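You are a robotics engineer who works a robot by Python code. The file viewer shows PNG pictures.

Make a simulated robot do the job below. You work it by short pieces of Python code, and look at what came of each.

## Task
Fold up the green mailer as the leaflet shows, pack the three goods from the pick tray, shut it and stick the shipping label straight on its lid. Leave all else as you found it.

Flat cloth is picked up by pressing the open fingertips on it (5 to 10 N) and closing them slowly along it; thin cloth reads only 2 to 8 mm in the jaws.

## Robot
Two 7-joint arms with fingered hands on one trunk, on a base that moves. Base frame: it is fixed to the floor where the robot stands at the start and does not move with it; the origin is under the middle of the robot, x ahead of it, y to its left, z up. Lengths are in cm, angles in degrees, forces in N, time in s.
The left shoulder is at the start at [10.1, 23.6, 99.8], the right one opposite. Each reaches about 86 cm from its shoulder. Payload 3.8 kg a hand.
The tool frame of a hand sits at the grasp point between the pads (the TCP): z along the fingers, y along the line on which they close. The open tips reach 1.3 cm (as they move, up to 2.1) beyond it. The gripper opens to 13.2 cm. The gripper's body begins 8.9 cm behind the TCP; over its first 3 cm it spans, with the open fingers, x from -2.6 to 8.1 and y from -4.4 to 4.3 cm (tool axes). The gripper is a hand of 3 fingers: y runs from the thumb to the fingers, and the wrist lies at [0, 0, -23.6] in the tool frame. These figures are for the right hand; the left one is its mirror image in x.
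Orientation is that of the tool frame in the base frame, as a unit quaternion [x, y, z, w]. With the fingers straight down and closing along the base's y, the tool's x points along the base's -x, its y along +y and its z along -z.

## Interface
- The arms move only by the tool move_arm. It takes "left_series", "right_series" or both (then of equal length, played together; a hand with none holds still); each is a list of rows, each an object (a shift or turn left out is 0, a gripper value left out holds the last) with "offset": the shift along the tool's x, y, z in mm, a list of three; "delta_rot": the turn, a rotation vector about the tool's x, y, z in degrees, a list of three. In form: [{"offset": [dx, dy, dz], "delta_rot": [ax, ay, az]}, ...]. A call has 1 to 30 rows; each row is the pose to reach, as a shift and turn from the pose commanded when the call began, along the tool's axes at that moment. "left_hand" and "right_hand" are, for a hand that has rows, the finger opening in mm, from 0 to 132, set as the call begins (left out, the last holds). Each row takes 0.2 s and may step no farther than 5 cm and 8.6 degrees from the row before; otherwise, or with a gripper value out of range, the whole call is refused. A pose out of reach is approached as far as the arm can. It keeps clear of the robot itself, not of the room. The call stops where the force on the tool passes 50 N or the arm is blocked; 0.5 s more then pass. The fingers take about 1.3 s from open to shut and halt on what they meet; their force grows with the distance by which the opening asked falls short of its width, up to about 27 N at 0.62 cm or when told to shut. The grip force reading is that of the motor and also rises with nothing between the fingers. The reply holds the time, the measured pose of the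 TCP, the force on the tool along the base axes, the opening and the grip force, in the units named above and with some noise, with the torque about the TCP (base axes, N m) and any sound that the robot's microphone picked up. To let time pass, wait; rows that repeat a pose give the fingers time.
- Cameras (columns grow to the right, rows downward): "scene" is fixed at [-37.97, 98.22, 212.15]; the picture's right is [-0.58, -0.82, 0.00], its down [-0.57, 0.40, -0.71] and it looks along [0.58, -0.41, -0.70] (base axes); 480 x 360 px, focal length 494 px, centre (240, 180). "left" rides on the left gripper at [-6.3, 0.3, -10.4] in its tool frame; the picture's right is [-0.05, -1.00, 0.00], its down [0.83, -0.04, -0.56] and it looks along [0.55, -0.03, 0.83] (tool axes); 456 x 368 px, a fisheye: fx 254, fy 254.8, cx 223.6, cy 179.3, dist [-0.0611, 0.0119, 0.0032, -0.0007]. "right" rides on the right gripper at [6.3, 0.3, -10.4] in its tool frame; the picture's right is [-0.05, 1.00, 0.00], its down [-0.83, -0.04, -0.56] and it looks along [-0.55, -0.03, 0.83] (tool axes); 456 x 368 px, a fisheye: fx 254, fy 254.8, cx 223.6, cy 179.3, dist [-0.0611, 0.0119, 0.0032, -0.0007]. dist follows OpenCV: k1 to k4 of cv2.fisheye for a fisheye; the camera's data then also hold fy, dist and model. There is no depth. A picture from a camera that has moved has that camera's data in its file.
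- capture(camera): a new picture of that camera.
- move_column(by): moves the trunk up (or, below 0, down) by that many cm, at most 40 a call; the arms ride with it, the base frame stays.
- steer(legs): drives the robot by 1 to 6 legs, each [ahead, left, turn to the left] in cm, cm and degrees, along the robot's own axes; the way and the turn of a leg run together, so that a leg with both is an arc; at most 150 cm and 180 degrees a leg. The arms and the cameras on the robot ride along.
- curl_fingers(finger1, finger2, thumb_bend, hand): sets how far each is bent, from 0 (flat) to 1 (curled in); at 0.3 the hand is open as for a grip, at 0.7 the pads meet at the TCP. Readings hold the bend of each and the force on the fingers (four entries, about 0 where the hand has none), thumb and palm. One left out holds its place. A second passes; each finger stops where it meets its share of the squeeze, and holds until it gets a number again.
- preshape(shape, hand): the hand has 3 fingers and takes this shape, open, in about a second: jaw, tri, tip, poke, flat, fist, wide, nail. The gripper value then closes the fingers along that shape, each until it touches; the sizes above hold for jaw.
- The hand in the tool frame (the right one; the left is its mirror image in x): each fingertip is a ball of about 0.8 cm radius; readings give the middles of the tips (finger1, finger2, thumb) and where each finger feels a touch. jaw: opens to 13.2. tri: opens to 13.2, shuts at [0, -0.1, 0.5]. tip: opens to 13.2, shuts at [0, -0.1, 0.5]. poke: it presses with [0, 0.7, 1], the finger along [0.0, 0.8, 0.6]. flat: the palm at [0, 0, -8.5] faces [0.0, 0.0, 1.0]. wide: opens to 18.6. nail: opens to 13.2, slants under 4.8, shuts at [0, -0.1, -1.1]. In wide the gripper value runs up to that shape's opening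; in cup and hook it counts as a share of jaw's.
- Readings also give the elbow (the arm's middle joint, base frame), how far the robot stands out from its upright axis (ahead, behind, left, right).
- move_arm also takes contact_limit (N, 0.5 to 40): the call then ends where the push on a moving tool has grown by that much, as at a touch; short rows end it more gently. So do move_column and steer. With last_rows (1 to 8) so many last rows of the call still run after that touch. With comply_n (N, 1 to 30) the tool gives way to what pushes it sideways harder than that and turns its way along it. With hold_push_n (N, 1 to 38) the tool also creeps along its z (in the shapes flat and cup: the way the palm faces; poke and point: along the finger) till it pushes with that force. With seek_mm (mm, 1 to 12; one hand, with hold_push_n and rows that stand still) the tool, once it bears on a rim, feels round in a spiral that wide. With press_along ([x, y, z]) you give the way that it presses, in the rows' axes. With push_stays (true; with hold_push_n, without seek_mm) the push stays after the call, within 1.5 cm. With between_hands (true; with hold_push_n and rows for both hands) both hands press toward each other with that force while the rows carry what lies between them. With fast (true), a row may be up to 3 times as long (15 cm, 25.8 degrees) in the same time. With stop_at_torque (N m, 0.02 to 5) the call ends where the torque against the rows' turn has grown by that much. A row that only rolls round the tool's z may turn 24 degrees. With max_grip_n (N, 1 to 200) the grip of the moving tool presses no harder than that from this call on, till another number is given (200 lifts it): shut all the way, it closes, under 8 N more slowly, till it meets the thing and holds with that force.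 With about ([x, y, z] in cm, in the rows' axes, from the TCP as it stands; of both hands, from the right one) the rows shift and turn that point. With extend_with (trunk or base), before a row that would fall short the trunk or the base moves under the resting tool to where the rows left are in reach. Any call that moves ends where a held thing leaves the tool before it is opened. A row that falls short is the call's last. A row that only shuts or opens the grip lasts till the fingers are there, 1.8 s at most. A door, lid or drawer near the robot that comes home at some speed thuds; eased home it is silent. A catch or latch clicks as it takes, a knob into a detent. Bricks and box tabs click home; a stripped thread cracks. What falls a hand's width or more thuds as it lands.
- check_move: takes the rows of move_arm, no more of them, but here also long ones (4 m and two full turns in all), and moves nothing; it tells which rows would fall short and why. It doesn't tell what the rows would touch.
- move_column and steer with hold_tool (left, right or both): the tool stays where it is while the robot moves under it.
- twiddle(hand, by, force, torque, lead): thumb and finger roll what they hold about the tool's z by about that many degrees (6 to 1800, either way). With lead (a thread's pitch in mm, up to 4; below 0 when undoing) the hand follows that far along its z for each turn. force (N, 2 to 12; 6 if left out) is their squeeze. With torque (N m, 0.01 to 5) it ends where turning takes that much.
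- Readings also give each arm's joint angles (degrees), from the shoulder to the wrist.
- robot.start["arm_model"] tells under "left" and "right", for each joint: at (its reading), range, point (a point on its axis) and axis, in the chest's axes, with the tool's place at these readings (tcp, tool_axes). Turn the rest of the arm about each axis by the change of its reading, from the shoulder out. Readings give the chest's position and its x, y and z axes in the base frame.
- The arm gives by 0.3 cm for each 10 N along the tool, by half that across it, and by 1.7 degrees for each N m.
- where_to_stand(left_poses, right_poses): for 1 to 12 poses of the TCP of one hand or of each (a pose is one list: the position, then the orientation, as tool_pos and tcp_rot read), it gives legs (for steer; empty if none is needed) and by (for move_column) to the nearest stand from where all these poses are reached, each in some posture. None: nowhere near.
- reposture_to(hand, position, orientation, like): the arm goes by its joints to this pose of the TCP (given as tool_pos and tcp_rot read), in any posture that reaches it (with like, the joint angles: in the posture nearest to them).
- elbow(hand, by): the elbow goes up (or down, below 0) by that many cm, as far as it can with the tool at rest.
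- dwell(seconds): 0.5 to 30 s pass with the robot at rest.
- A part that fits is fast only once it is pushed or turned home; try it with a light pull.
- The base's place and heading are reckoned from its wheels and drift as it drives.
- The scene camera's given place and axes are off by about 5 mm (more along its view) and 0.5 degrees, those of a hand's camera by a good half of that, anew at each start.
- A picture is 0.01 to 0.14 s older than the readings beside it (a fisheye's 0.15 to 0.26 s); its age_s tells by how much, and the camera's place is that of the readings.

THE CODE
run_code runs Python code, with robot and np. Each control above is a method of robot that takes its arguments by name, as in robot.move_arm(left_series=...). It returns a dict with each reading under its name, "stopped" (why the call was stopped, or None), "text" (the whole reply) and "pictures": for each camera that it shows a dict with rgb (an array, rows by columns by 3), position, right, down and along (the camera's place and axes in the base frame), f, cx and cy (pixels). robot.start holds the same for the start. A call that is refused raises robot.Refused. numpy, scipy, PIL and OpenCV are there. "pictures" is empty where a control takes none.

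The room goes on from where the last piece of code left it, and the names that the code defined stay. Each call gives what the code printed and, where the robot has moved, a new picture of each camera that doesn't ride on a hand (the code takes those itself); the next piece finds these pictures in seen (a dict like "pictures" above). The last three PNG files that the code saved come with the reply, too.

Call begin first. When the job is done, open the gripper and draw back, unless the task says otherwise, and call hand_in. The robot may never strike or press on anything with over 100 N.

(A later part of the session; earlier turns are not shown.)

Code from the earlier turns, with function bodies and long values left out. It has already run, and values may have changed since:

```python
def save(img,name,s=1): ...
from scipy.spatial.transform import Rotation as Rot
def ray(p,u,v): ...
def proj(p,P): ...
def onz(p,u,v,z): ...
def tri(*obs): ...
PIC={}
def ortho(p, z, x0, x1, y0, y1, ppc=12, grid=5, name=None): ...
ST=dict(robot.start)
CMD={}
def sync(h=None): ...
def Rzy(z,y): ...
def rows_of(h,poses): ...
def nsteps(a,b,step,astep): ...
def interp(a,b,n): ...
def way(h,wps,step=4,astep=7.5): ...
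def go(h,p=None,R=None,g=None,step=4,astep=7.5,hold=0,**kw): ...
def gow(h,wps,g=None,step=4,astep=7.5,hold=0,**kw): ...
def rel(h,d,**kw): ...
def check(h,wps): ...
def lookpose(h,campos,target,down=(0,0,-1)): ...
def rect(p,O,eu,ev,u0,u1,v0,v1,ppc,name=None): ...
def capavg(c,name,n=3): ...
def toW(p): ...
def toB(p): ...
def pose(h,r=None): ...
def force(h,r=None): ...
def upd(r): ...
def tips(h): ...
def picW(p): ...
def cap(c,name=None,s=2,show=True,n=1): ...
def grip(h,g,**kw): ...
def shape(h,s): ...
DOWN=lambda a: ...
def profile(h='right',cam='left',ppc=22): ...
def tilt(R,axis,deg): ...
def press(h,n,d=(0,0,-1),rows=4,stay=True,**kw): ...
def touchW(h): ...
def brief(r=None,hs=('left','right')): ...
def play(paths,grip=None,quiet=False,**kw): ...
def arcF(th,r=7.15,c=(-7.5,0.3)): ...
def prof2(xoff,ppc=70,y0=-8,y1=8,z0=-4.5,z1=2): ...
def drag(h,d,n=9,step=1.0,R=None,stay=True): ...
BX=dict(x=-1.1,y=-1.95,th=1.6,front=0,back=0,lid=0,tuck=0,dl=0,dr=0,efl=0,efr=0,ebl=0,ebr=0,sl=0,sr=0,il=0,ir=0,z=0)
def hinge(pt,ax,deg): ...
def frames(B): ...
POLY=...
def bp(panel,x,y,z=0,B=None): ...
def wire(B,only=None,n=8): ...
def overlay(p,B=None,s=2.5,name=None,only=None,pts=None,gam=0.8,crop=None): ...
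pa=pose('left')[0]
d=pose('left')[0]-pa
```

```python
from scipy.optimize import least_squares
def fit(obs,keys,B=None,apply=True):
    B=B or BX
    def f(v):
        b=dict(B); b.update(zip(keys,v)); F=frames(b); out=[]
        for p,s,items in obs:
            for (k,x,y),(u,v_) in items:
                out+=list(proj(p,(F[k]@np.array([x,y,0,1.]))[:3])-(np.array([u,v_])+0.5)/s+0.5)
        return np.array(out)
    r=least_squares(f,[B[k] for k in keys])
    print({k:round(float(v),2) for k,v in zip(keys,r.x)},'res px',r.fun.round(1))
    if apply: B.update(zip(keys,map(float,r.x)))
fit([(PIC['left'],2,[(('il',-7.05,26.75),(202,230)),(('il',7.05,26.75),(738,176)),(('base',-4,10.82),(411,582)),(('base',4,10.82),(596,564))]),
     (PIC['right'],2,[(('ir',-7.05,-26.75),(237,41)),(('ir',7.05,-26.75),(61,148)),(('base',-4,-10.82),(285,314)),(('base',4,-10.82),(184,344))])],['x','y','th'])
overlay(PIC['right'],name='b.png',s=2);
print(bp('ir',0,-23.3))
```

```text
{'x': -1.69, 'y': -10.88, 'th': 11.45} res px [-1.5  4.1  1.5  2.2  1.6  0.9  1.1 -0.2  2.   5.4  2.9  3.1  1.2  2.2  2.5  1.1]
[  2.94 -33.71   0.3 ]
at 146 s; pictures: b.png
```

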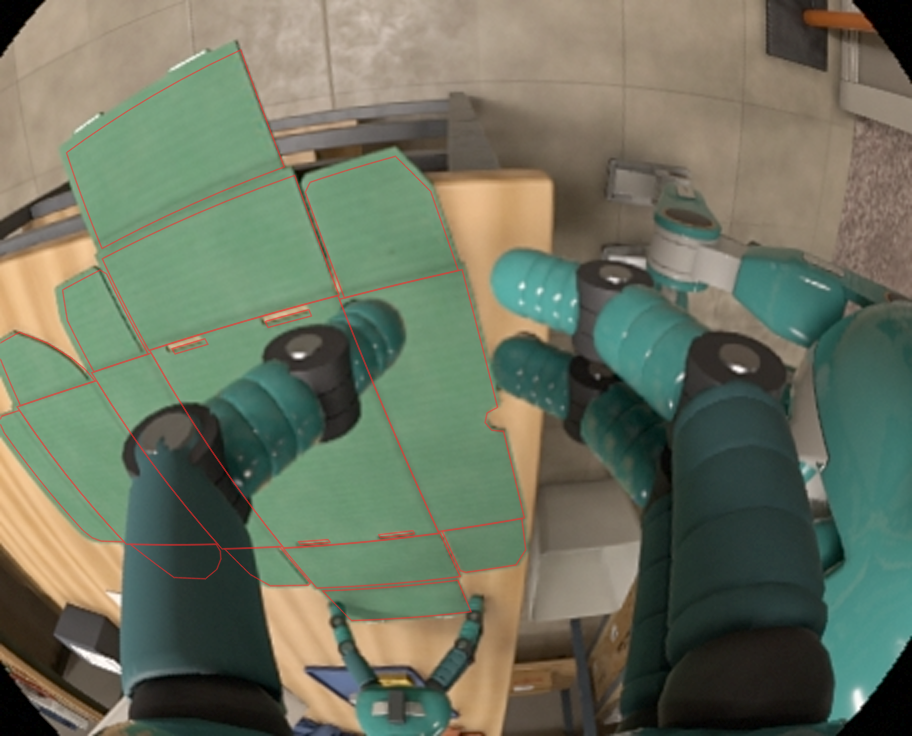

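```python
class Halt(Exception): pass
def must(r):
    if r['stopped']: raise Halt(r['stopped'][:120])
    return r
def free(h,p=None,R=None,**kw):
    # move in free air; repeats if only the 'held thing' flag stopped it
    tgt=(np.array(p,float) if p is not None else CMD[h][0],R if R is not None else CMD[h][1])
    kw.setdefault('quiet',True)
    for i in range(3):
        r=go(h,*tgt,**kw)
        if not(r['stopped'] and 'held thing' in r['stopped']): break
    must(r)
    m=pose(h)
    if np.linalg.norm(m[0]-tgt[0])>1.5 or np.degrees((m[1].inv()*tgt[1]).magnitude())>5: raise Halt('short '+h+str(m[0]))
    return r
def frel(h,d,**kw): return free(h,CMD[h][0]+np.array(d,float),**kw)
grip('left',160,n=2,quiet=True,max_grip_n=200)
frel('left',[0,3,12])
shape('right','wide')
c=bp('ir',0,-23.3); RC=DOWN(180+BX['th'])
free('right',[c[0],c[1],6],RC,g=170,hold=2)
brief(); overlay(cap('right',show=False),name='b.png',s=2);
```

```text
L p [-7.28 14.97 13.1 ] z [ 0.01 -0.01 -1.  ] y [-1.   -0.03 -0.01] F [-0.1  0.2  0.1] w 15.83 ff [0.1, 0.1, 0.1, 0.0] T None
R p [  3.07 -33.45   6.02] z [ 0.01  0.01 -1.  ] y [-0.98 -0.2  -0.01] F [ 0.5 -0.1  0.1] w 16.88 ff [0.0, 0.0, 0.2, 0.0] T None
  ** stopped in row 19 (right hand) the force on the tool changed by as much as was asked; the commanded pose now lies on the row's line, as far along as the tool got
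  ** stopped in row 12 (left hand) the force on the tool changed by as much as was asked; the commanded pose now lies on the row's line, as far along as the tool got
  ** stopped in row 10 (right hand) the force on the tool changed by as much as was asked; the commanded pose now lies on the row's line, as far along as the tool got
  ** stopped in row 5 (left hand) the held thing left the tool; the commanded pose is now the measured one
  ** stopped in row 21 (left hand) the force on the tool changed by as much as was asked; the commanded pose now lies on the row's line, as far along as the tool got
  ** stopped in row 2 (left hand) the held thing left the tool; the commanded pose is now the measured one
  ** stopped in row 24 (left hand) the force on the tool changed by as much as was asked; the commanded pose now lies on the row's line, as far along as the tool got
at 152 s; pictures: scene, b.png
```

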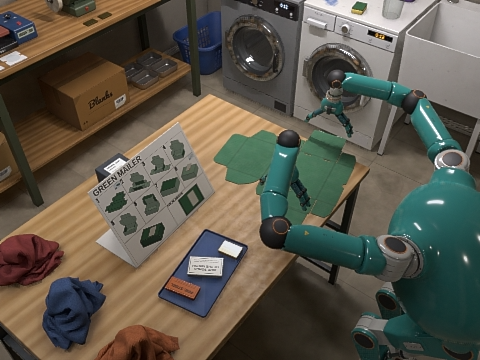

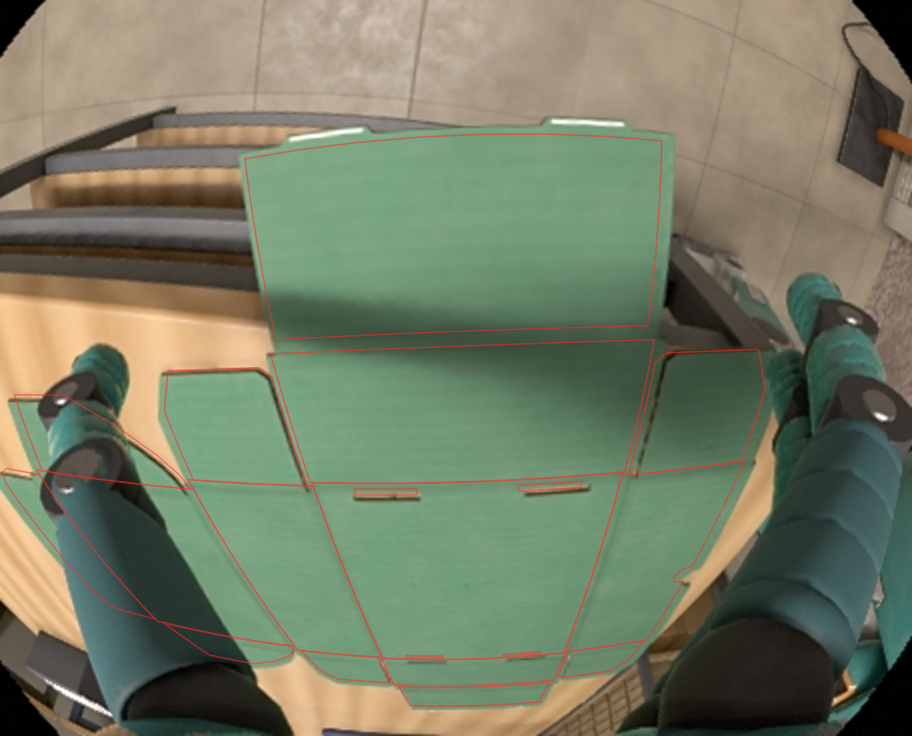

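```python
def upd(r):
    if 'left_tool_pos' in r or 'right_tool_pos' in r: ST.clear()
    for k,v in r.items():
        if k not in('pictures',): ST[k]=v
    return r
free('right',[c[0]-0.1,c[1],0.25],step=1.5,hold=1)
grip('right',150,n=2,quiet=True)
grip('right',125,n=5,max_grip_n=5); print(tips('right'),ST['right_grip_force'])
overlay(cap('right',show=False),name='b.png',s=2);
```

```text
R p [  3.1  -33.57   0.21] z [ 0.01  0.   -1.  ] y [-0.98 -0.2  -0.01] F [-0.3 -0.5  1.2] w 14.18 ff [2.6, 1.5, 3.7, 0.0] T [array([ -3.83, -36.12,  -0.03]), array([ -4.34, -33.94,   0.13]), array([ 10.06, -32.08,   0.13])]
[[ -4.39 -36.42  -0.23]
 [ -5.09 -34.04  -0.11]
 [ 10.83 -31.98   0.08]] 4.7
at 156 s; pictures: scene, b.png
```

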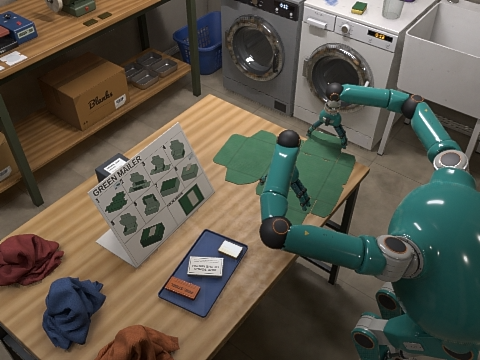

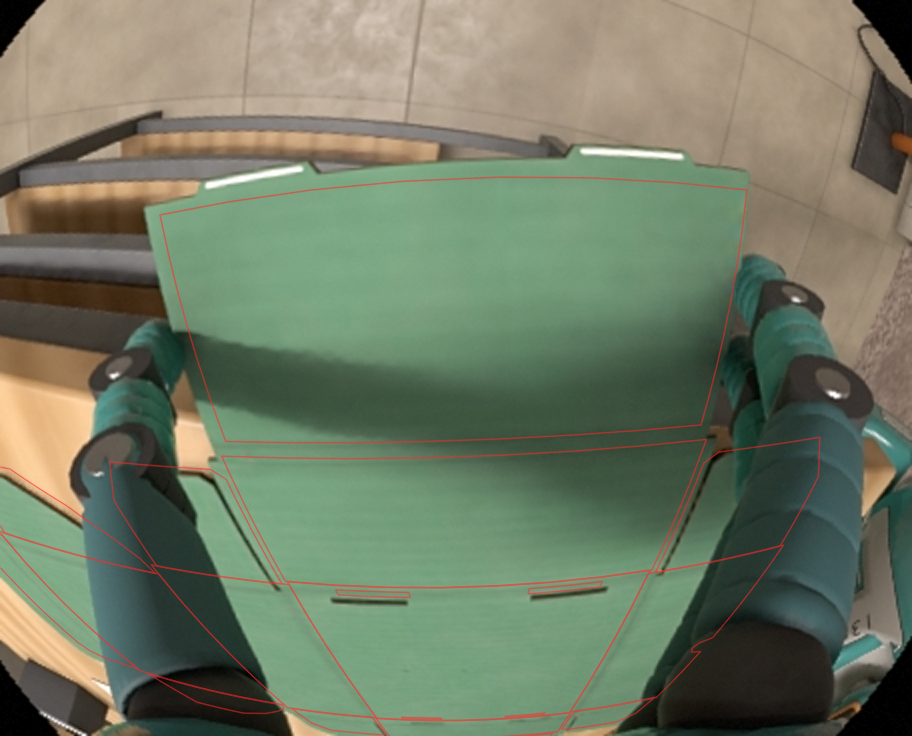

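```python
def carry(h,x,y,th,step=0.8,astep=1.5,**kw):
    p,R=CMD[h]; Rz=Rot.from_euler('z',th-BX['th'],degrees=True)
    o=np.array([BX['x'],BX['y'],0]); pn=Rz.apply(p-o)+[x,y,0]
    r=go(h,pn,Rz*R,step=step,astep=astep,hold=2,**kw)
    if not r['stopped']: BX.update(x=x,y=y,th=th)
    return r
must(carry('right',-6.5,-14,3))
must(carry('right',-14.3,-16.5,0))
overlay(cap('right',show=False),name='b.png',s=2);
overlay(cap('left',show=False),name='a.png',s=2);
```

```text
R p [ -5.01 -37.12   0.19] z [ 0.01  0.   -1.  ] y [-1.   -0.06 -0.01] F [-0.1  0.6  0.3] w 14.17 ff [2.5, 1.1, 3.7, 0.0] T [array([-12.18, -38.62,  -0.14]), array([-12.4 , -36.35,   0.03]), array([  2.18, -36.68,  -0.08])]
R p [-14.16 -39.62   0.01] z [ 0.01  0.01 -1.  ] y [-1.   -0.01 -0.01] F [ 0.  -0.2  0.2] w 14.25 ff [2.6, 1.4, 4.0, 0.1] T [array([-21.47, -40.74,  -0.36]), array([-21.6 , -38.53,  -0.24]), array([ -7.11, -39.6 ,  -0.19])]
at 162 s; pictures: scene, b.png, a.png
```

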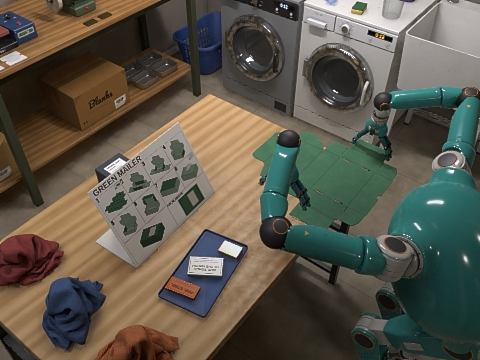

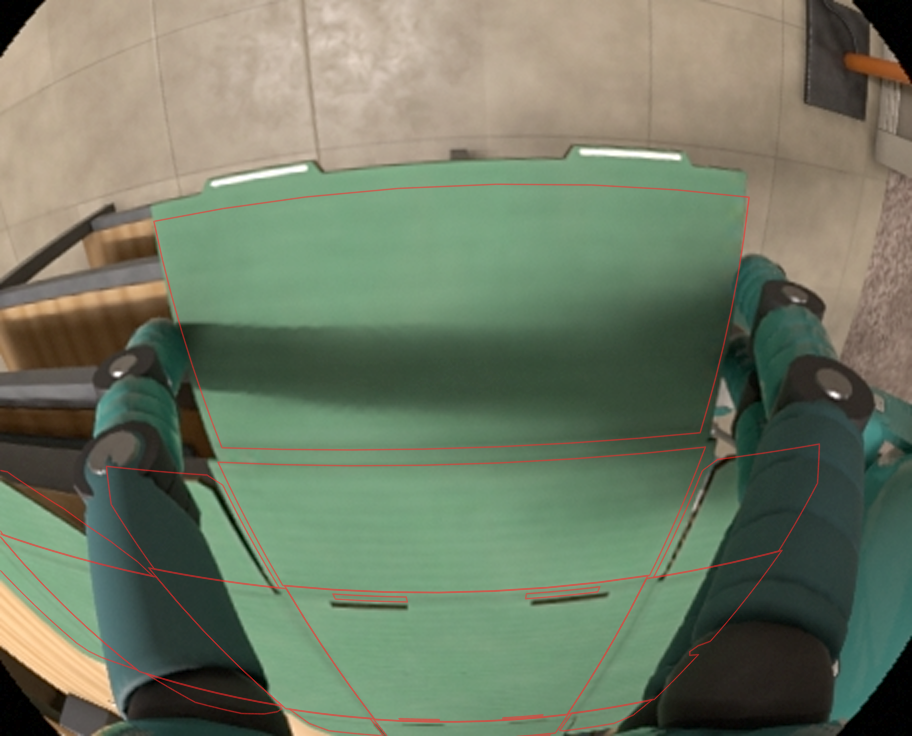

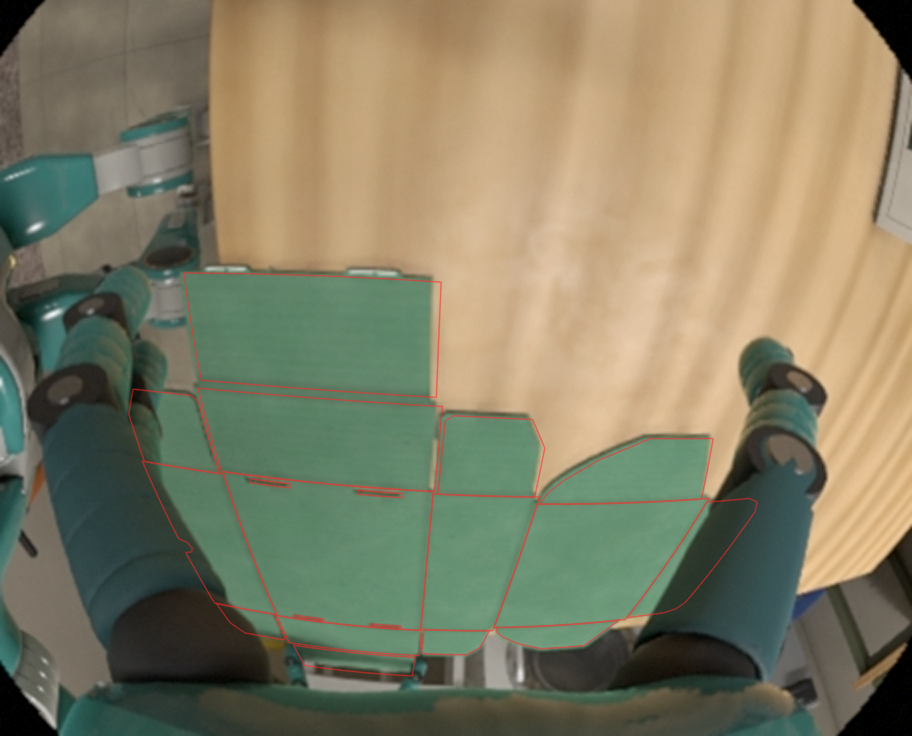

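```python
grip('right',170,n=3,quiet=True,max_grip_n=200)
frel('right',[0,0,18]); frel('left',[0,0,6])
r=upd(robot.steer(legs=[[-12,0,0],[0,-16,0]])); sync(); brief(); print(toW([*ST['robot x, y, heading'][:2],80]),ST['robot x, y, heading'])
overlay(cap('right',show=False),name='b.png',s=2);
overlay(cap('left',show=False),name='a.png',s=2);
```

```text
L p [-19.34  -0.94  19.12] z [ 0.01 -0.   -1.  ] y [-1.   -0.03 -0.01] F [-0.1  0.9  0.2] w 15.83 ff [0.1, 0.0, 0.1, 0.0] T None
R p [-26.24 -55.63  18.07] z [ 0.01  0.   -1.  ] y [-1.   -0.01 -0.01] F [-0.7  0.3  0.1] w 16.9 ff [0.1, 0.0, 0.0, 0.0] T None
[-69.91 -15.7    0.  ] [-3.95, -27.33, 16.7]
at 169 s; pictures: scene, b.png, a.png
```

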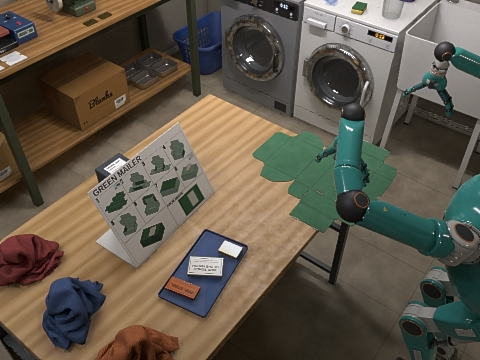

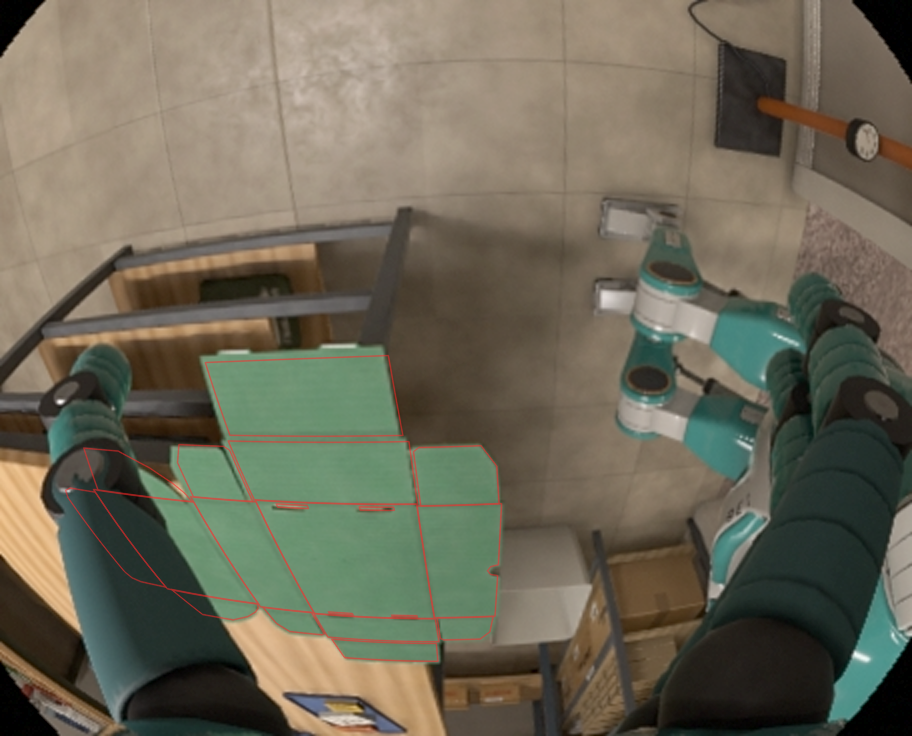

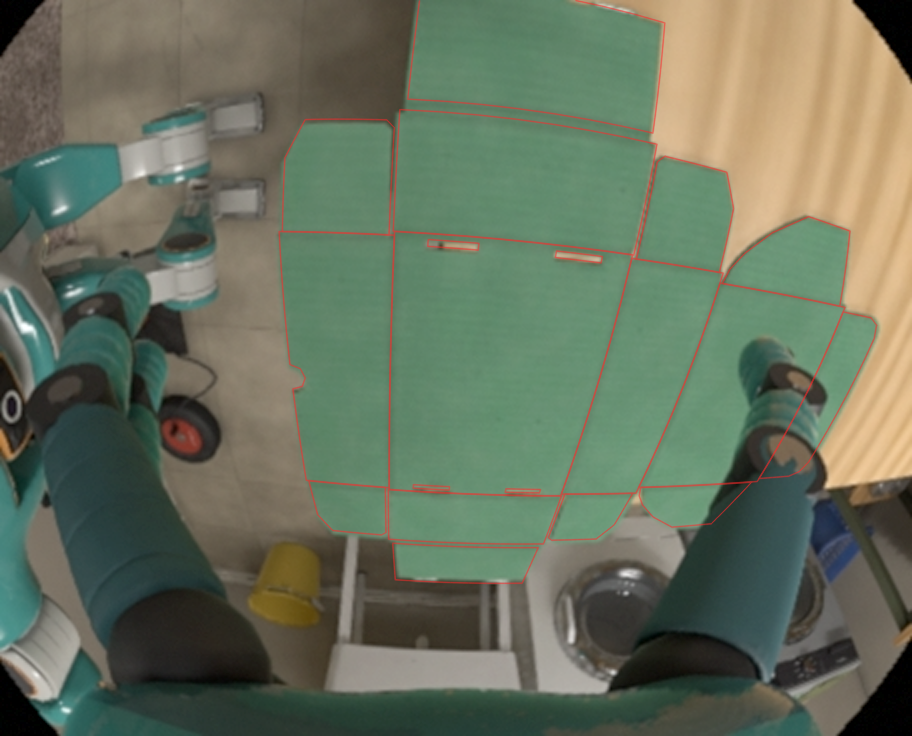

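```python
CAL={'left':np.zeros(6),'right':np.zeros(6)}
def corr(p,c):
    q=dict(p); M=np.stack([p['right'],p['down'],p['along']],1)
    q['position']=p['position']+M@c[:3]; M2=M@Rot.from_rotvec(np.radians(c[3:])).as_matrix()
    q['right'],q['down'],q['along']=M2.T; return q
views=[('left',PIC['left']),('right',PIC['right'])]
O=np.array([BX['x'],BX['y'],0])
frel('left',[0,12,0])
for h,pos,R in (('right',O+[2,-12,13],DOWN(180)),('right',O+[-2,-8,14],DOWN(110)),('right',O+[0,-28,14],DOWN(180)),('left',O+[3,10,12],DOWN(180)),('left',O+[6,2,14],DOWN(100))):
    free(h,pos,R,hold=3); views.append((h,cap(h,show=False,n=3)))
from scipy.ndimage import map_coordinates
def edgepts(p,B):
    rgb=p['rgb'].astype(float); g=(rgb[...,1]-rgb[...,0])/(rgb.sum(-1)+20)
    card=(rgb[...,1]-rgb[...,2])/(rgb.sum(-1)+20)
    F=frames(B); out=[]
    for k,P in POLY.items():
        if k in('ir','sr'): continue
        P=np.array(P+[P[0]],float); cen=P[:-1].mean(0)
        for a,b in zip(P[:-1],P[1:]):
            L=np.linalg.norm(b-a)
            if L<3: continue
            if k=='il' and abs(a[1]-b[1])<.01: continue
            t=(b-a)/L; n=np.array([t[1],-t[0]]); n*=np.sign(n@(a-cen))
            for s in np.arange(0.8,L-0.7,1.0):
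                q=a+t*s; ds=np.linspace(-1,1,41)
                nW=F[k][:3,:2]@n; qW=(F[k]@np.r_[q,0,1])[:3]
                z=-0.28 if nW@(p['position']-qW)>0 else 0
                X=(np.c_[q+ds[:,None]*n,np.full(41,z),np.ones(41)]@F[k].T)[:,:3]
                uv=proj(p,X)
                if uv.min()<5 or uv[:,0].max()>450 or uv[:,1].max()>362 or (X[20]-p['position'])@p['along']<3: continue
                v=map_coordinates(g,[uv[:,1],uv[:,0]],order=1); c=map_coordinates(card,[uv[:,1],uv[:,0]],order=1)
                if v[:6].min()>0.09 and c[:6].min()>0.06 and v[-6:].max()<0.01:
                    w=map_coordinates(rgb[...,1]-rgb[...,0],[uv[:,1],uv[:,0]],order=1)
                    mid=(w[:6].mean()+w[-6:].mean())/2; i=np.argmax(w<mid)
                    if i<1: continue
                    f=(w[i-1]-mid)/(w[i-1]-w[i]); out.append((k,q,n,z,uv[i-1]*(1-f)+uv[i]*f))
    return out
for it in range(2):
    E=[edgepts(corr(p,CAL[h]),BX) for h,p in views]; print([len(e) for e in E])
    def f(v):
        B=dict(BX);B.update(x=v[0],y=v[1],th=v[2]);F=frames(B);res=[]
        for (h,p),e in zip(views,E):
            q=corr(p,v[4:10] if h=='left' else v[10:16])
            X=np.array([(F[k]@np.r_[a+n*v[3],z,1])[:3] for k,a,n,z,uv in e]); X2=np.array([(F[k]@np.r_[a+n*v[3]+0.1*np.array([-n[1],n[0]]),z,1])[:3] for k,a,n,z,uv in e])
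            U=proj(q,X);T=proj(q,X2)-U;T/=np.linalg.norm(T,axis=1)[:,None];D=np.array([x[4] for x in e])-U
            res+=list(D[:,0]*T[:,1]-D[:,1]*T[:,0])
        return np.r_[res,v[4:]/np.array([.3,.3,.3,.3,.3,.3]*2)*2]
    v0=np.r_[BX['x'],BX['y'],BX['th'],0,CAL['left'],CAL['right']]
    r=least_squares(f,v0,loss='soft_l1'); print(r.x,np.std(f(v0)),np.std(r.fun))
    BX.update(x=r.x[0],y=r.x[1],th=r.x[2]);CAL['left']=r.x[4:10];CAL['right']=r.x[10:16]
overlay(corr(views[2][1],CAL['right']),name='b.png',s=2);overlay(corr(views[5][1],CAL['left']),name='a.png',s=2);
```

```text
[83, 49, 34, 56, 43, 74, 45]
[-14.44 -16.52   0.65   0.01  -0.11   0.02   0.07   0.26  -0.05  -0.24   0.02  -0.41   0.76  -0.53   0.06   0.17] 1.4001629097707997 0.6959696017067311
[95, 59, 87, 88, 64, 73, 48]
[-14.44 -16.52   0.73   0.01  -0.11   0.03   0.1    0.31  -0.07  -0.31  -0.02  -0.47   0.89  -0.54   0.12   0.28] 0.6359068978165562 0.545221839215856
at 183 s; pictures: scene, b.png, a.png
```

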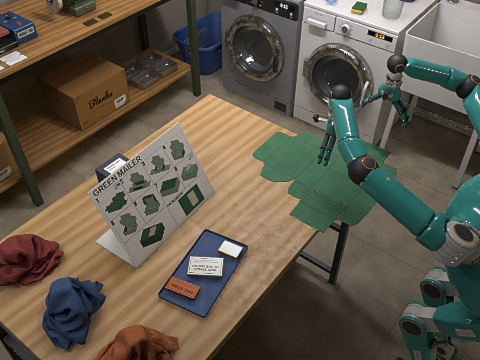

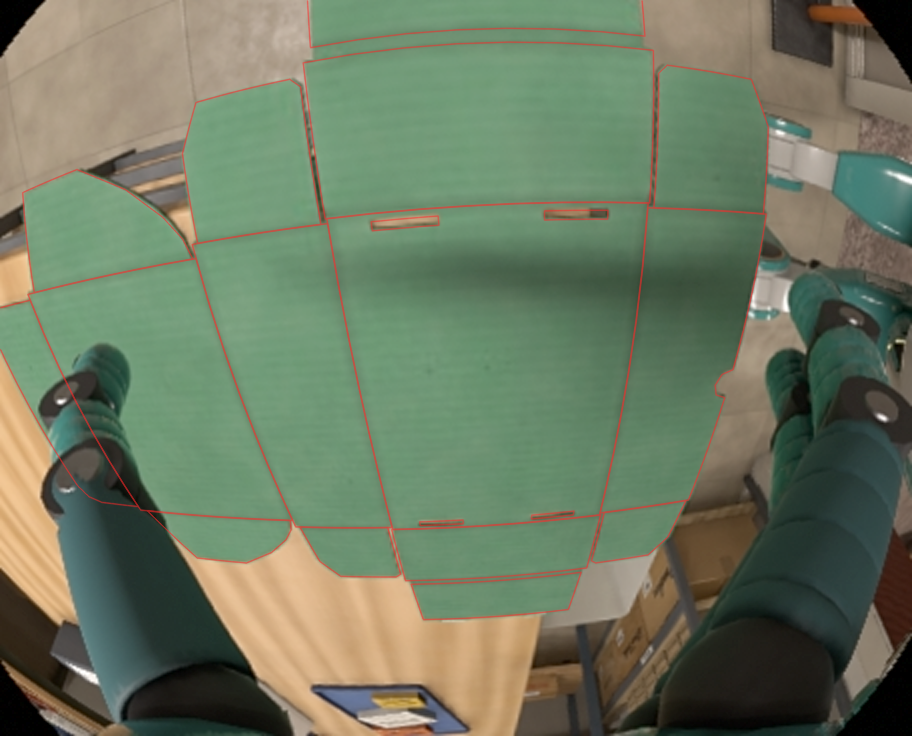

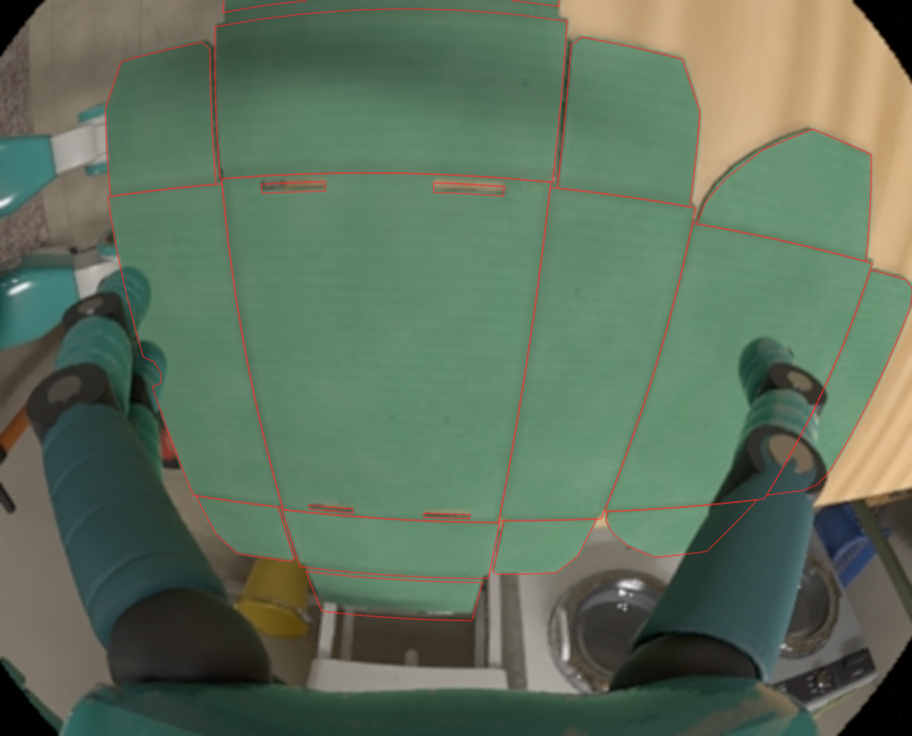

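```python
_cap0=cap
def cap(c,name=None,s=2,show=False,n=1):
    p=_cap0(c,name,s,False,n)
    if c in CAL: p=corr(p,CAL[c]); PIC[name or c]=p
    if show: save(p['rgb'],(name or c)+'.png',s)
    return p
def look(c,s=2,**kw): 
    return overlay(cap(c,n=2),name=c+'.png',s=s,**kw)
def RB(): return Rot.from_euler('z',BX['th'],degrees=True)
def BW(p): return RB().apply(np.array(p,float))+[BX['x'],BX['y'],0]
def WB(p): return RB().inv().apply(np.array(p,float)-[BX['x'],BX['y'],0])
def at(toolpt,P,R):
    # pose that puts tool point at box-frame point P, with box-frame orientation R
    Rw=RB()*R; return (BW(P)-Rw.apply(np.array(toolpt,float)),Rw)
def hold_at(h,P,R,n=10,z0=3.0,zc=0.9):
    free(h,*at((0,0,0),(P[0],P[1],z0),R))
    r=go(h,*at((0,0,0),(P[0],P[1],zc),R),step=0.35,contact_limit=3.0,quiet=True)
    return press(h,n,rows=5)
shape('left','jaw')
free('left',*at((0,0,0),(5,6,9),DOWN(180)),g=66,hold=1)
hold_at('left',(5,6),DOWN(180),10)
shape('right','nail'); 
HOOK=np.array([0,3.1,-1.08])
RH=tilt(DOWN(180),(0,1,0),-25)
free('right',*at(HOOK,(-17.5,-8,8),RH),g=47,hold=2)
free('right',*at(HOOK,(-17.2,-4.5,-1.3),RH),step=2,hold=1)
print([WB(t) for t in tips('right')]); brief()
look('right');
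```

```text
L p [ -9.6  -10.5    1.75] z [ 0. -0. -1.] y [-1.   -0.02  0.  ] F [ 0.6 -0.7  1.2] w 6.53 ff [0.5, 0.1, 0.0, 0.0] T [array([-13.76,  -9.43,   0.33]), None, None]
  ** stopped in row 6 (left hand) the force on the tool changed by as much as was asked; the commanded pose now lies on the row's line, as far along as the tool got
STOPPED: stopped in row 6 (left hand): the force on the tool changed by as much as was asked; the commanded pose now lies on the row's line, as far along as th
L p [ -9.62 -10.51   1.73] z [-0.01 -0.   -1.  ] y [-1.   -0.02  0.01] F [-0.2  0.6  8.8] w 6.6 ff [3.6, 5.9, 0.1, 0.0] T [array([-13.87,  -9.37,   0.33]), array([-13.79, -11.63,   0.3 ]), None]
[array([-17.14,  -5.73,  -1.24]), array([-16.93,  -3.37,  -1.09]), array([-11.31,  -4.66,   1.61])]
L p [ -9.58 -10.52   1.72] z [-0.01 -0.   -1.  ] y [-1.   -0.02  0.01] F [1.7 2.4 8.3] w 6.6 ff [7.0, 1.8, 0.2, 0.0] T [array([-13.83,  -9.37,   0.32]), array([-13.95, -11.69,   0.36]), None]
R p [-28.14 -21.28  -0.83] z [ 0.42  0.01 -0.91] y [-0.91 -0.01 -0.42] F [ 0.4  0.7 -0.2] w 4.82 ff [0.0, 0.0, 0.0, 0.0] T None
at 195 s; pictures: scene, right.png
```

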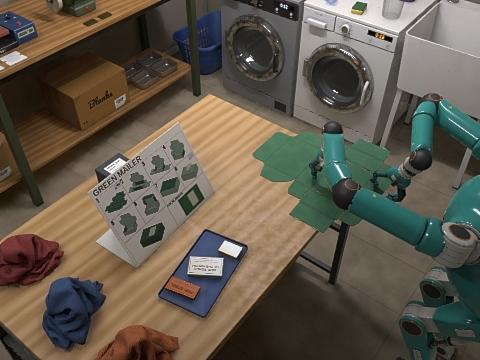

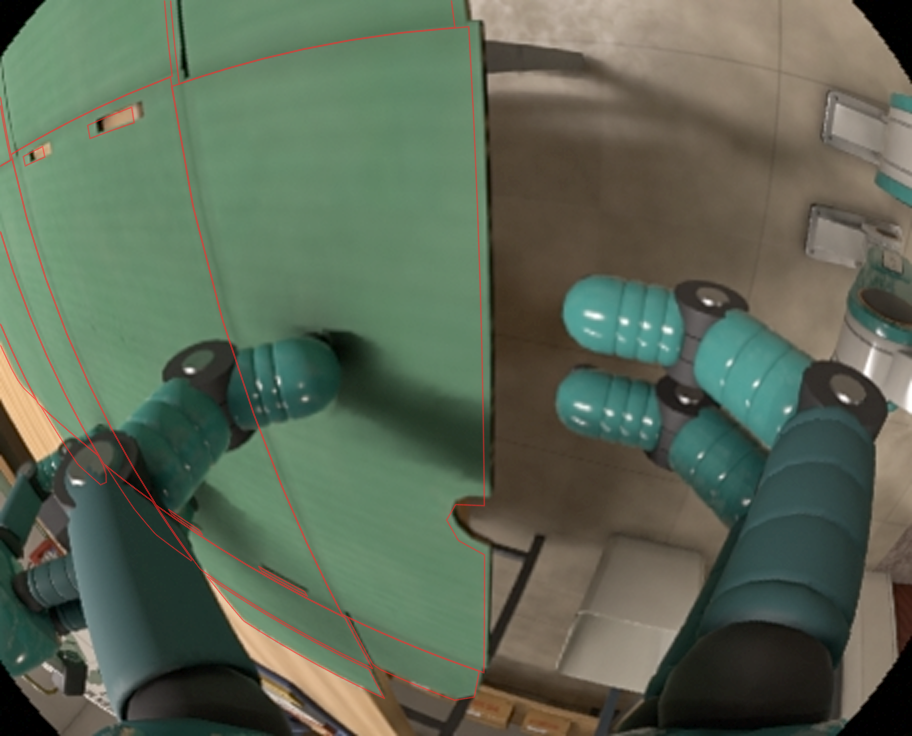

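```python
def arcpt(h0,e0,r,n,th):
    # hinge point h0, e0 = outward unit vector of flat panel; r along panel, n along its inner normal
    t=np.radians(th); e0=np.array(e0,float); up=np.array([0,0,1.])
    return np.array(h0,float)+r*(e0*np.cos(t)+up*np.sin(t))+n*(up*np.cos(t)-e0*np.sin(t))
HF=lambda th,r=5.9,y=-4.5: arcpt((-7.62,y,0.18),(-1,0,0),r,-1.0,th)
must(go('right',*at(HOOK,(-13.5,-4.5,-1.2),RH),step=1.2,quiet=True))
def sweep(h,fn,a,b,d=5,hold=3,**kw):
    n=max(1,int(np.ceil(abs(b-a)/d)))
    ps=[fn(t) for t in np.linspace(a,b,n+1)[1:]]; ps+=[ps[-1]]*hold
    r=play({h:ps},quiet=True,**kw)
    t=touchW(h)
    print('%5.0f'%b,'F',force(h).round(2),'ff',r[h+'_finger forces'],'T',[None if x is None else WB(x).round(1) for x in t] if t else None)
    return must(r)
fn=lambda t: at(HOOK,HF(t),RH)
a=0
for b in (8,16,30,45):
    sweep('right',fn,a,b); a=b
look('right',B={**BX,'front':45});
```

```text
8 F [ 0.62  0.28 -2.16] ff [1.2, 1.2, 0.1, 0.0, 0.0, 0.1] T [array([-13.5,  -5.6,   0.6]), array([-13.6,  -3.3,   0.5]), None]
   16 F [ 0.35 -0.25 -3.91] ff [1.8, 1.9, 0.0, 0.0, 0.0, 0.0] T [array([-13.3,  -5.7,   1.4]), array([-13.3,  -3.4,   1.4]), None]
   30 F [-0.98 -0.61 -4.38] ff [2.2, 2.1, 0.0, 0.0, 0.0, 0.1] T [array([-13. ,  -5.6,   2.7]), array([-13.1,  -3.3,   2.7]), None]
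   45 F [-3.95 -2.63 -3.81] ff [2.5, 2.7, 0.0, 0.0, 0.0, 0.1] T [array([-12.3,  -5.6,   3.9]), array([-12.4,  -3.3,   4. ]), None]
at 202 s; pictures: scene, right.png
```

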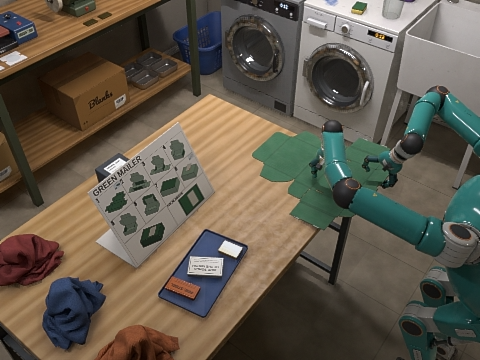

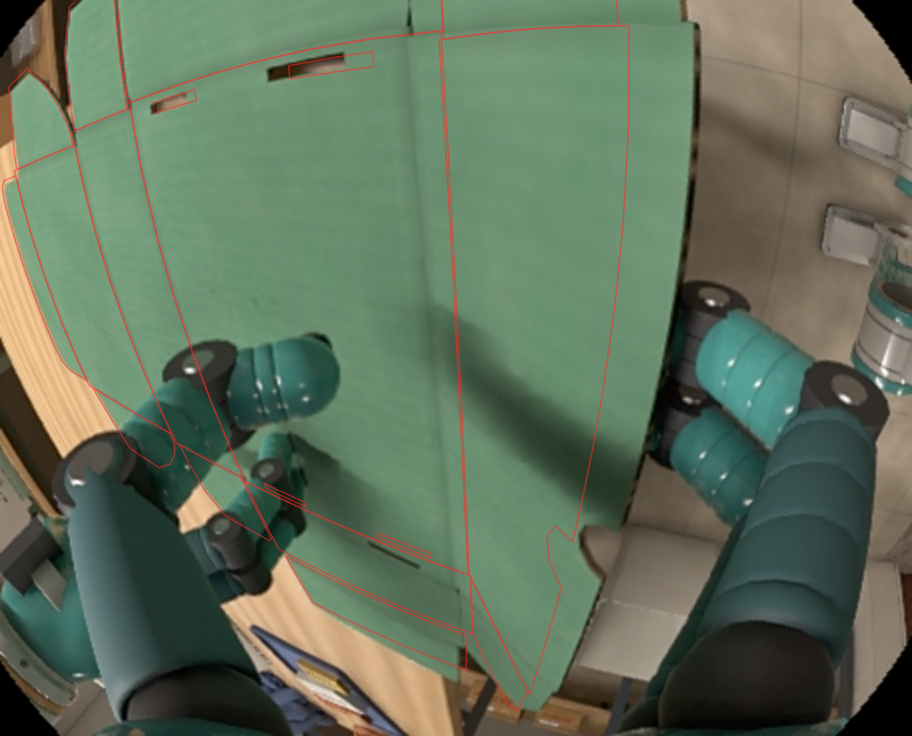

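```python
sweep('right',fn,45,25);sweep('right',fn,25,10);sweep('right',fn,10,-2)
free('right',*at(HOOK,(-17.5,-4.5,-1.0),RH),step=2)
free('right',*at(HOOK,(-18.5,-14,7),RH),step=3,hold=2)
look('right');
```

```text
25 F [-0.03 -0.49 -3.34] ff [1.3, 2.0, 0.0, 0.0, 0.0, 0.1] T [array([-13. ,  -5.5,   2.2]), array([-13. ,  -3.3,   2.1]), None]
   10 F [-0.34  0.2  -0.39] ff [0.1, 0.3, 0.0, 0.1, 0.0, 0.0] T None
   -2 F [-0.03 -0.05  0.05] ff [0.1, 0.0, 0.0, 0.1, 0.0, 0.0] T None
  [right off by 4.00 cm 0.3 deg] chest axes: [[0.8059, 0.2428, -0.54], [-0.2885, 0.9575, -0.0001], [0.517, 0.1558, 0.8417]]
Traceback (most recent call last):
  File "code45", line 4, in <module>
    free('right',*at(HOOK,(-18.5,-14,7),RH),step=3,hold=2)
    ~~~~^^^^^^^^^^^^^^^^^^^^^^^^^^^^^^^^^^^^^^^^^^^^^^^^^^
  File "code38", line 15, in free
    if np.linalg.norm(m[0]-tgt[0])>1.5 or np.degrees((m[1].inv()*tgt[1]).magnitude())>5: raise Halt('short '+h+str(m[0]))
                                                                                         ^^^^^^^^^^^^^^^^^^^^^^^^^^^^^^^^
Halt: short right[-28.91 -27.66   4.82]
at 210 s; pictures: scene
```

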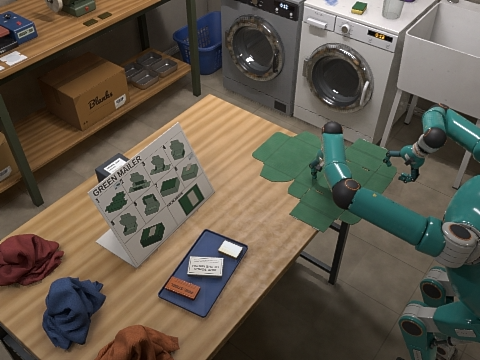

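```python
print(ST['text']); look('right');
```

```text
t: 210.1
left_tool_pos: [52.48, -4.97, 81.74]
left_tcp_rot: [0.806, -0.591, -0.001, 0.003]
left_force: [0.8, 2.0, 11.7]
left_still pressing with: 10
left_ft_torque: [-0.16, 0.27, -0.02]
left_width: 6.53
left_grip_force: 0.0
left_shape: jaw
left_bend: [0.51, 0.5, 0.5]
left_finger forces: [1.6, 8.0, 0.1, 0.0, 1.9, 0.0]
left_fingertips: [[-1.2, 4.03, 0.59], [1.23, 4.04, 0.44], [0.03, -4.11, 0.4]]
left_touch: [[-1.23, 4.16, 1.47], [1.0, 4.21, 1.45], [-0.25, -4.67, 1.38]]
left_joint angles: [126.9, 42.6, -82.0, 71.2, -80.0, 89.2, 56.9]
left_elbow: [27.47, 11.89, 105.04]
right_tool_pos: [38.76, -27.0, 84.82]
right_tcp_rot: [0.786, -0.579, 0.126, -0.174]
right_force: [-0.3, 0.4, -0.4]
right_ft_torque: [-0.01, 0.0, -0.02]
right_width: 4.85
right_grip_force: 0.0
right_shape: nail
right_bend: [0.59, 0.59, 0.42]
right_finger forces: [0.0, 0.0, 0.0, 0.0, 0.1, 0.1]
right_fingertips: [[1.22, 3.2, -1.06], [-1.21, 3.14, -1.1], [0.08, -3.25, -1.17]]
right_joint angles: [100.7, 56.3, -43.4, 143.9, 76.1, -114.6, -80.2]
right_elbow: [43.88, -54.55, 96.29]
right hand out of reach, approached as far as the arm can: row 4 (row 4: joint 4, 6 at its end (1 is at the shoulder); short by 1.3 cm and 0.0 degrees)
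right joints allow a turn about the tool's z of: [250.0, -90.0]
trunk travel left (down, up): [-29.8, 18.3]
robot x, y, heading: [-3.94, -27.35, 16.7]
stands out: [68.1, 29.1, 35.5, 46.7]
chest position: [1.12, -25.93, 99.8]
chest axes: [[0.8059, 0.2428, -0.54], [-0.2885, 0.9575, -0.0001], [0.517, 0.1558, 0.8417]]
at 210 s; pictures: right.png
```

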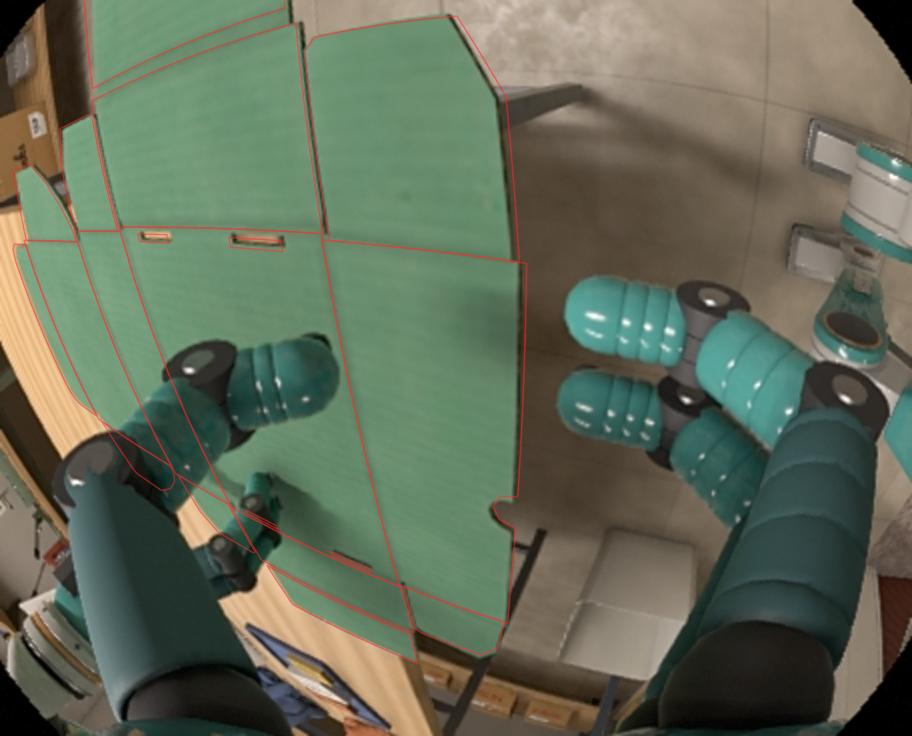

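```python
def level(h,R,ax=(0,1,0),bias=0.0):
    T=np.array(ST[h+'_fingertips']); best=None
    for a in np.arange(-12,12,0.1):
        z=tilt(R,ax,a).apply(T)[:,2]; e=abs(min(z[0],z[1])-z[2]-bias)
        if best is None or e<best[0]: best=(e,a)
    return tilt(R,ax,best[1])
def hold_at(h,P,R,n=10,z0=3.3,zc=0.8):
    free(h,*at((0,0,0),(P[0],P[1],z0),R))
    ps=way(h,[at((0,0,0),(P[0],P[1],zc),R)],0.35)
    r=upd(robot.move_arm(**{h+'_series':rows_of(h,ps)},contact_limit=3.0)); sync(h)
    return press(h,n,rows=6)
frel('left',[0,0,3])
RL=level('left',tilt(DOWN(180),(1,0,0),-25)); print(RL.apply(np.array(ST['left_fingertips'])))
hold_at('left',(4.3,1.8),RL,22,z0=3.6)
print([WB(t) for t in tips('left')])
free('right',*at(HOOK,(-17.2,-2.6,0),RH),step=2,hold=1)
free('right',*at(HOOK,(-17.2,-2.6,-0.8),RH),step=2)
fn=lambda t: at(HOOK,HF(t,5.9,-2.6),RH)
must(go('right',*fn(2),step=1.2,quiet=True))
a=2
for b in (20,35,50,70):
    sweep('right',fn,a,b); a=b
brief()
look('right',B={**BX,'front':70});
```

```text
[[-4.25  0.83 -0.72]
 [-4.09 -1.31  0.46]
 [ 4.06 -0.2  -0.73]]
L p [ -9.88 -14.61   1.99] z [-0.05 -0.43 -0.9 ] y [-1.   -0.01  0.06] F [-0.5  1.5 17.2] w 6.54 ff [5.8, 0.1, 17.2, 0.0] T [array([-14.28, -13.85,   0.3 ]), None, array([ -5.47, -14.68,   0.24])]
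[array([0.37, 2.77, 1.26]), array([0.5 , 0.52, 2.2 ]), array([8.63, 1.7 , 1.33])]
   20 F [ 0.56  0.06 -2.81] ff [1.3, 1.5, 0.0, 0.0, 0.0, 0.1] T [array([-13.3,  -3.8,   1.6]), array([-13.2,  -1.5,   1.6]), None]
   35 F [-2.02  1.01 -4.92] ff [2.2, 2.7, 0.0, 0.0, 0.0, 0.0] T [array([-12.8,  -3.7,   3. ]), array([-12.8,  -1.4,   3. ]), None]
   50 F [-2.43  1.81 -4.7 ] ff [2.2, 2.8, 0.0, 0.1, 0.0, 0.1] T [array([-11.5,  -3.8,   4.4]), array([-11.6,  -1.5,   4.4]), None]
   70 F [-3.22  0.56 -4.66] ff [1.9, 2.6, 0.0, 0.0, 0.0, 0.1] T [array([-10. ,  -3.8,   5.5]), array([-10. ,  -1.5,   5.5]), None]
L p [ -9.88 -14.69   1.98] z [-0.07 -0.43 -0.9 ] y [-1.   -0.01  0.08] F [ 1.   0.6 22.7] w 6.62 ff [11.5, 0.0, 11.0, 0.1] T [array([-14.2 , -13.92,   0.38]), None, array([ -5.39, -14.78,   0.22])]
R p [-21.68 -19.34   5.56] z [ 0.43  0.01 -0.9 ] y [-0.9  -0.01 -0.43] F [-3.2  0.6 -4.7] w 4.81 ff [1.9, 2.6, 0.0, 0.1] T [array([-24.4 , -20.42,   5.47]), array([-24.4 , -18.14,   5.54]), None]
at 227 s; pictures: scene, right.png
```

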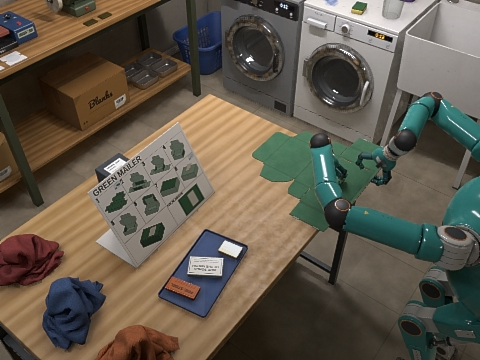

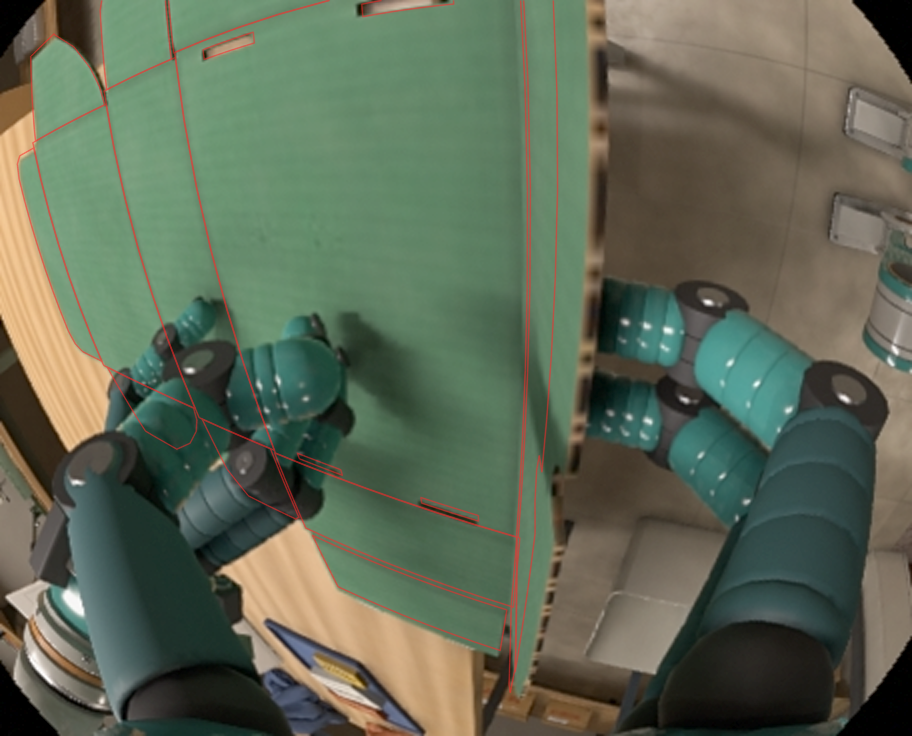

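```python
for b in (90,105,115):
    sweep('right',fn,a,b); a=b
p1=cap('right')
for b in (100,92,85,70):
    sweep('right',fn,a,b); a=b
brief(hs=['left'])
overlay(p1,B={**BX,'front':110},name='a.png',s=2)
look('right',B={**BX,'front':88});
```

```text
90 F [-3.95  0.21 -2.29] ff [1.8, 2.0, 0.1, 0.1, 0.1, 0.0] T [array([-8. , -3.6,  5.9]), array([-8. , -1.3,  5.8]), None]
  105 F [-3.77 -0.7  -0.9 ] ff [1.4, 2.3, 0.0, 0.1, 0.0, 0.0] T [array([-6.5, -3.4,  5.4]), array([-6.5, -1.2,  5.4]), None]
  115 F [-4.25  0.08 -0.11] ff [1.4, 2.3, 0.0, 0.1, 0.0, 0.0] T [array([-5.5, -3.6,  5.4]), array([-5.4, -1.4,  5.7]), None]
  100 F [-1.55  0.09  0.86] ff [0.5, 1.3, 0.1, 0.0, 0.0, 0.0] T [array([-6.7, -3.5,  5.5]), array([-6.8, -1.2,  5.7]), None]
   92 F [-0.76 -0.3   0.41] ff [0.5, 0.7, 0.0, 0.1, 0.1, 0.0] T [array([-7.7, -3.7,  6.2]), array([-7.8, -1.2,  5.8]), None]
   85 F [-0.86  0.02  0.18] ff [0.3, 0.4, 0.0, 0.0, 0.1, 0.1] T [array([-8.4, -3.7,  5.9]), None, None]
   70 F [0.16 0.13 0.14] ff [0.1, 0.0, 0.0, 0.1, 0.0, 0.0] T None
L p [ -9.98 -14.64   2.05] z [-0.05 -0.43 -0.9 ] y [-1.   -0.01  0.06] F [-1.1  1.5 21.1] w 6.47 ff [6.7, 0.0, 14.7, 0.0] T [array([-14.08, -13.94,   0.29]), None, array([ -5.47, -14.69,   0.4 ])]
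at 236 s; pictures: scene, a.png, right.png
```

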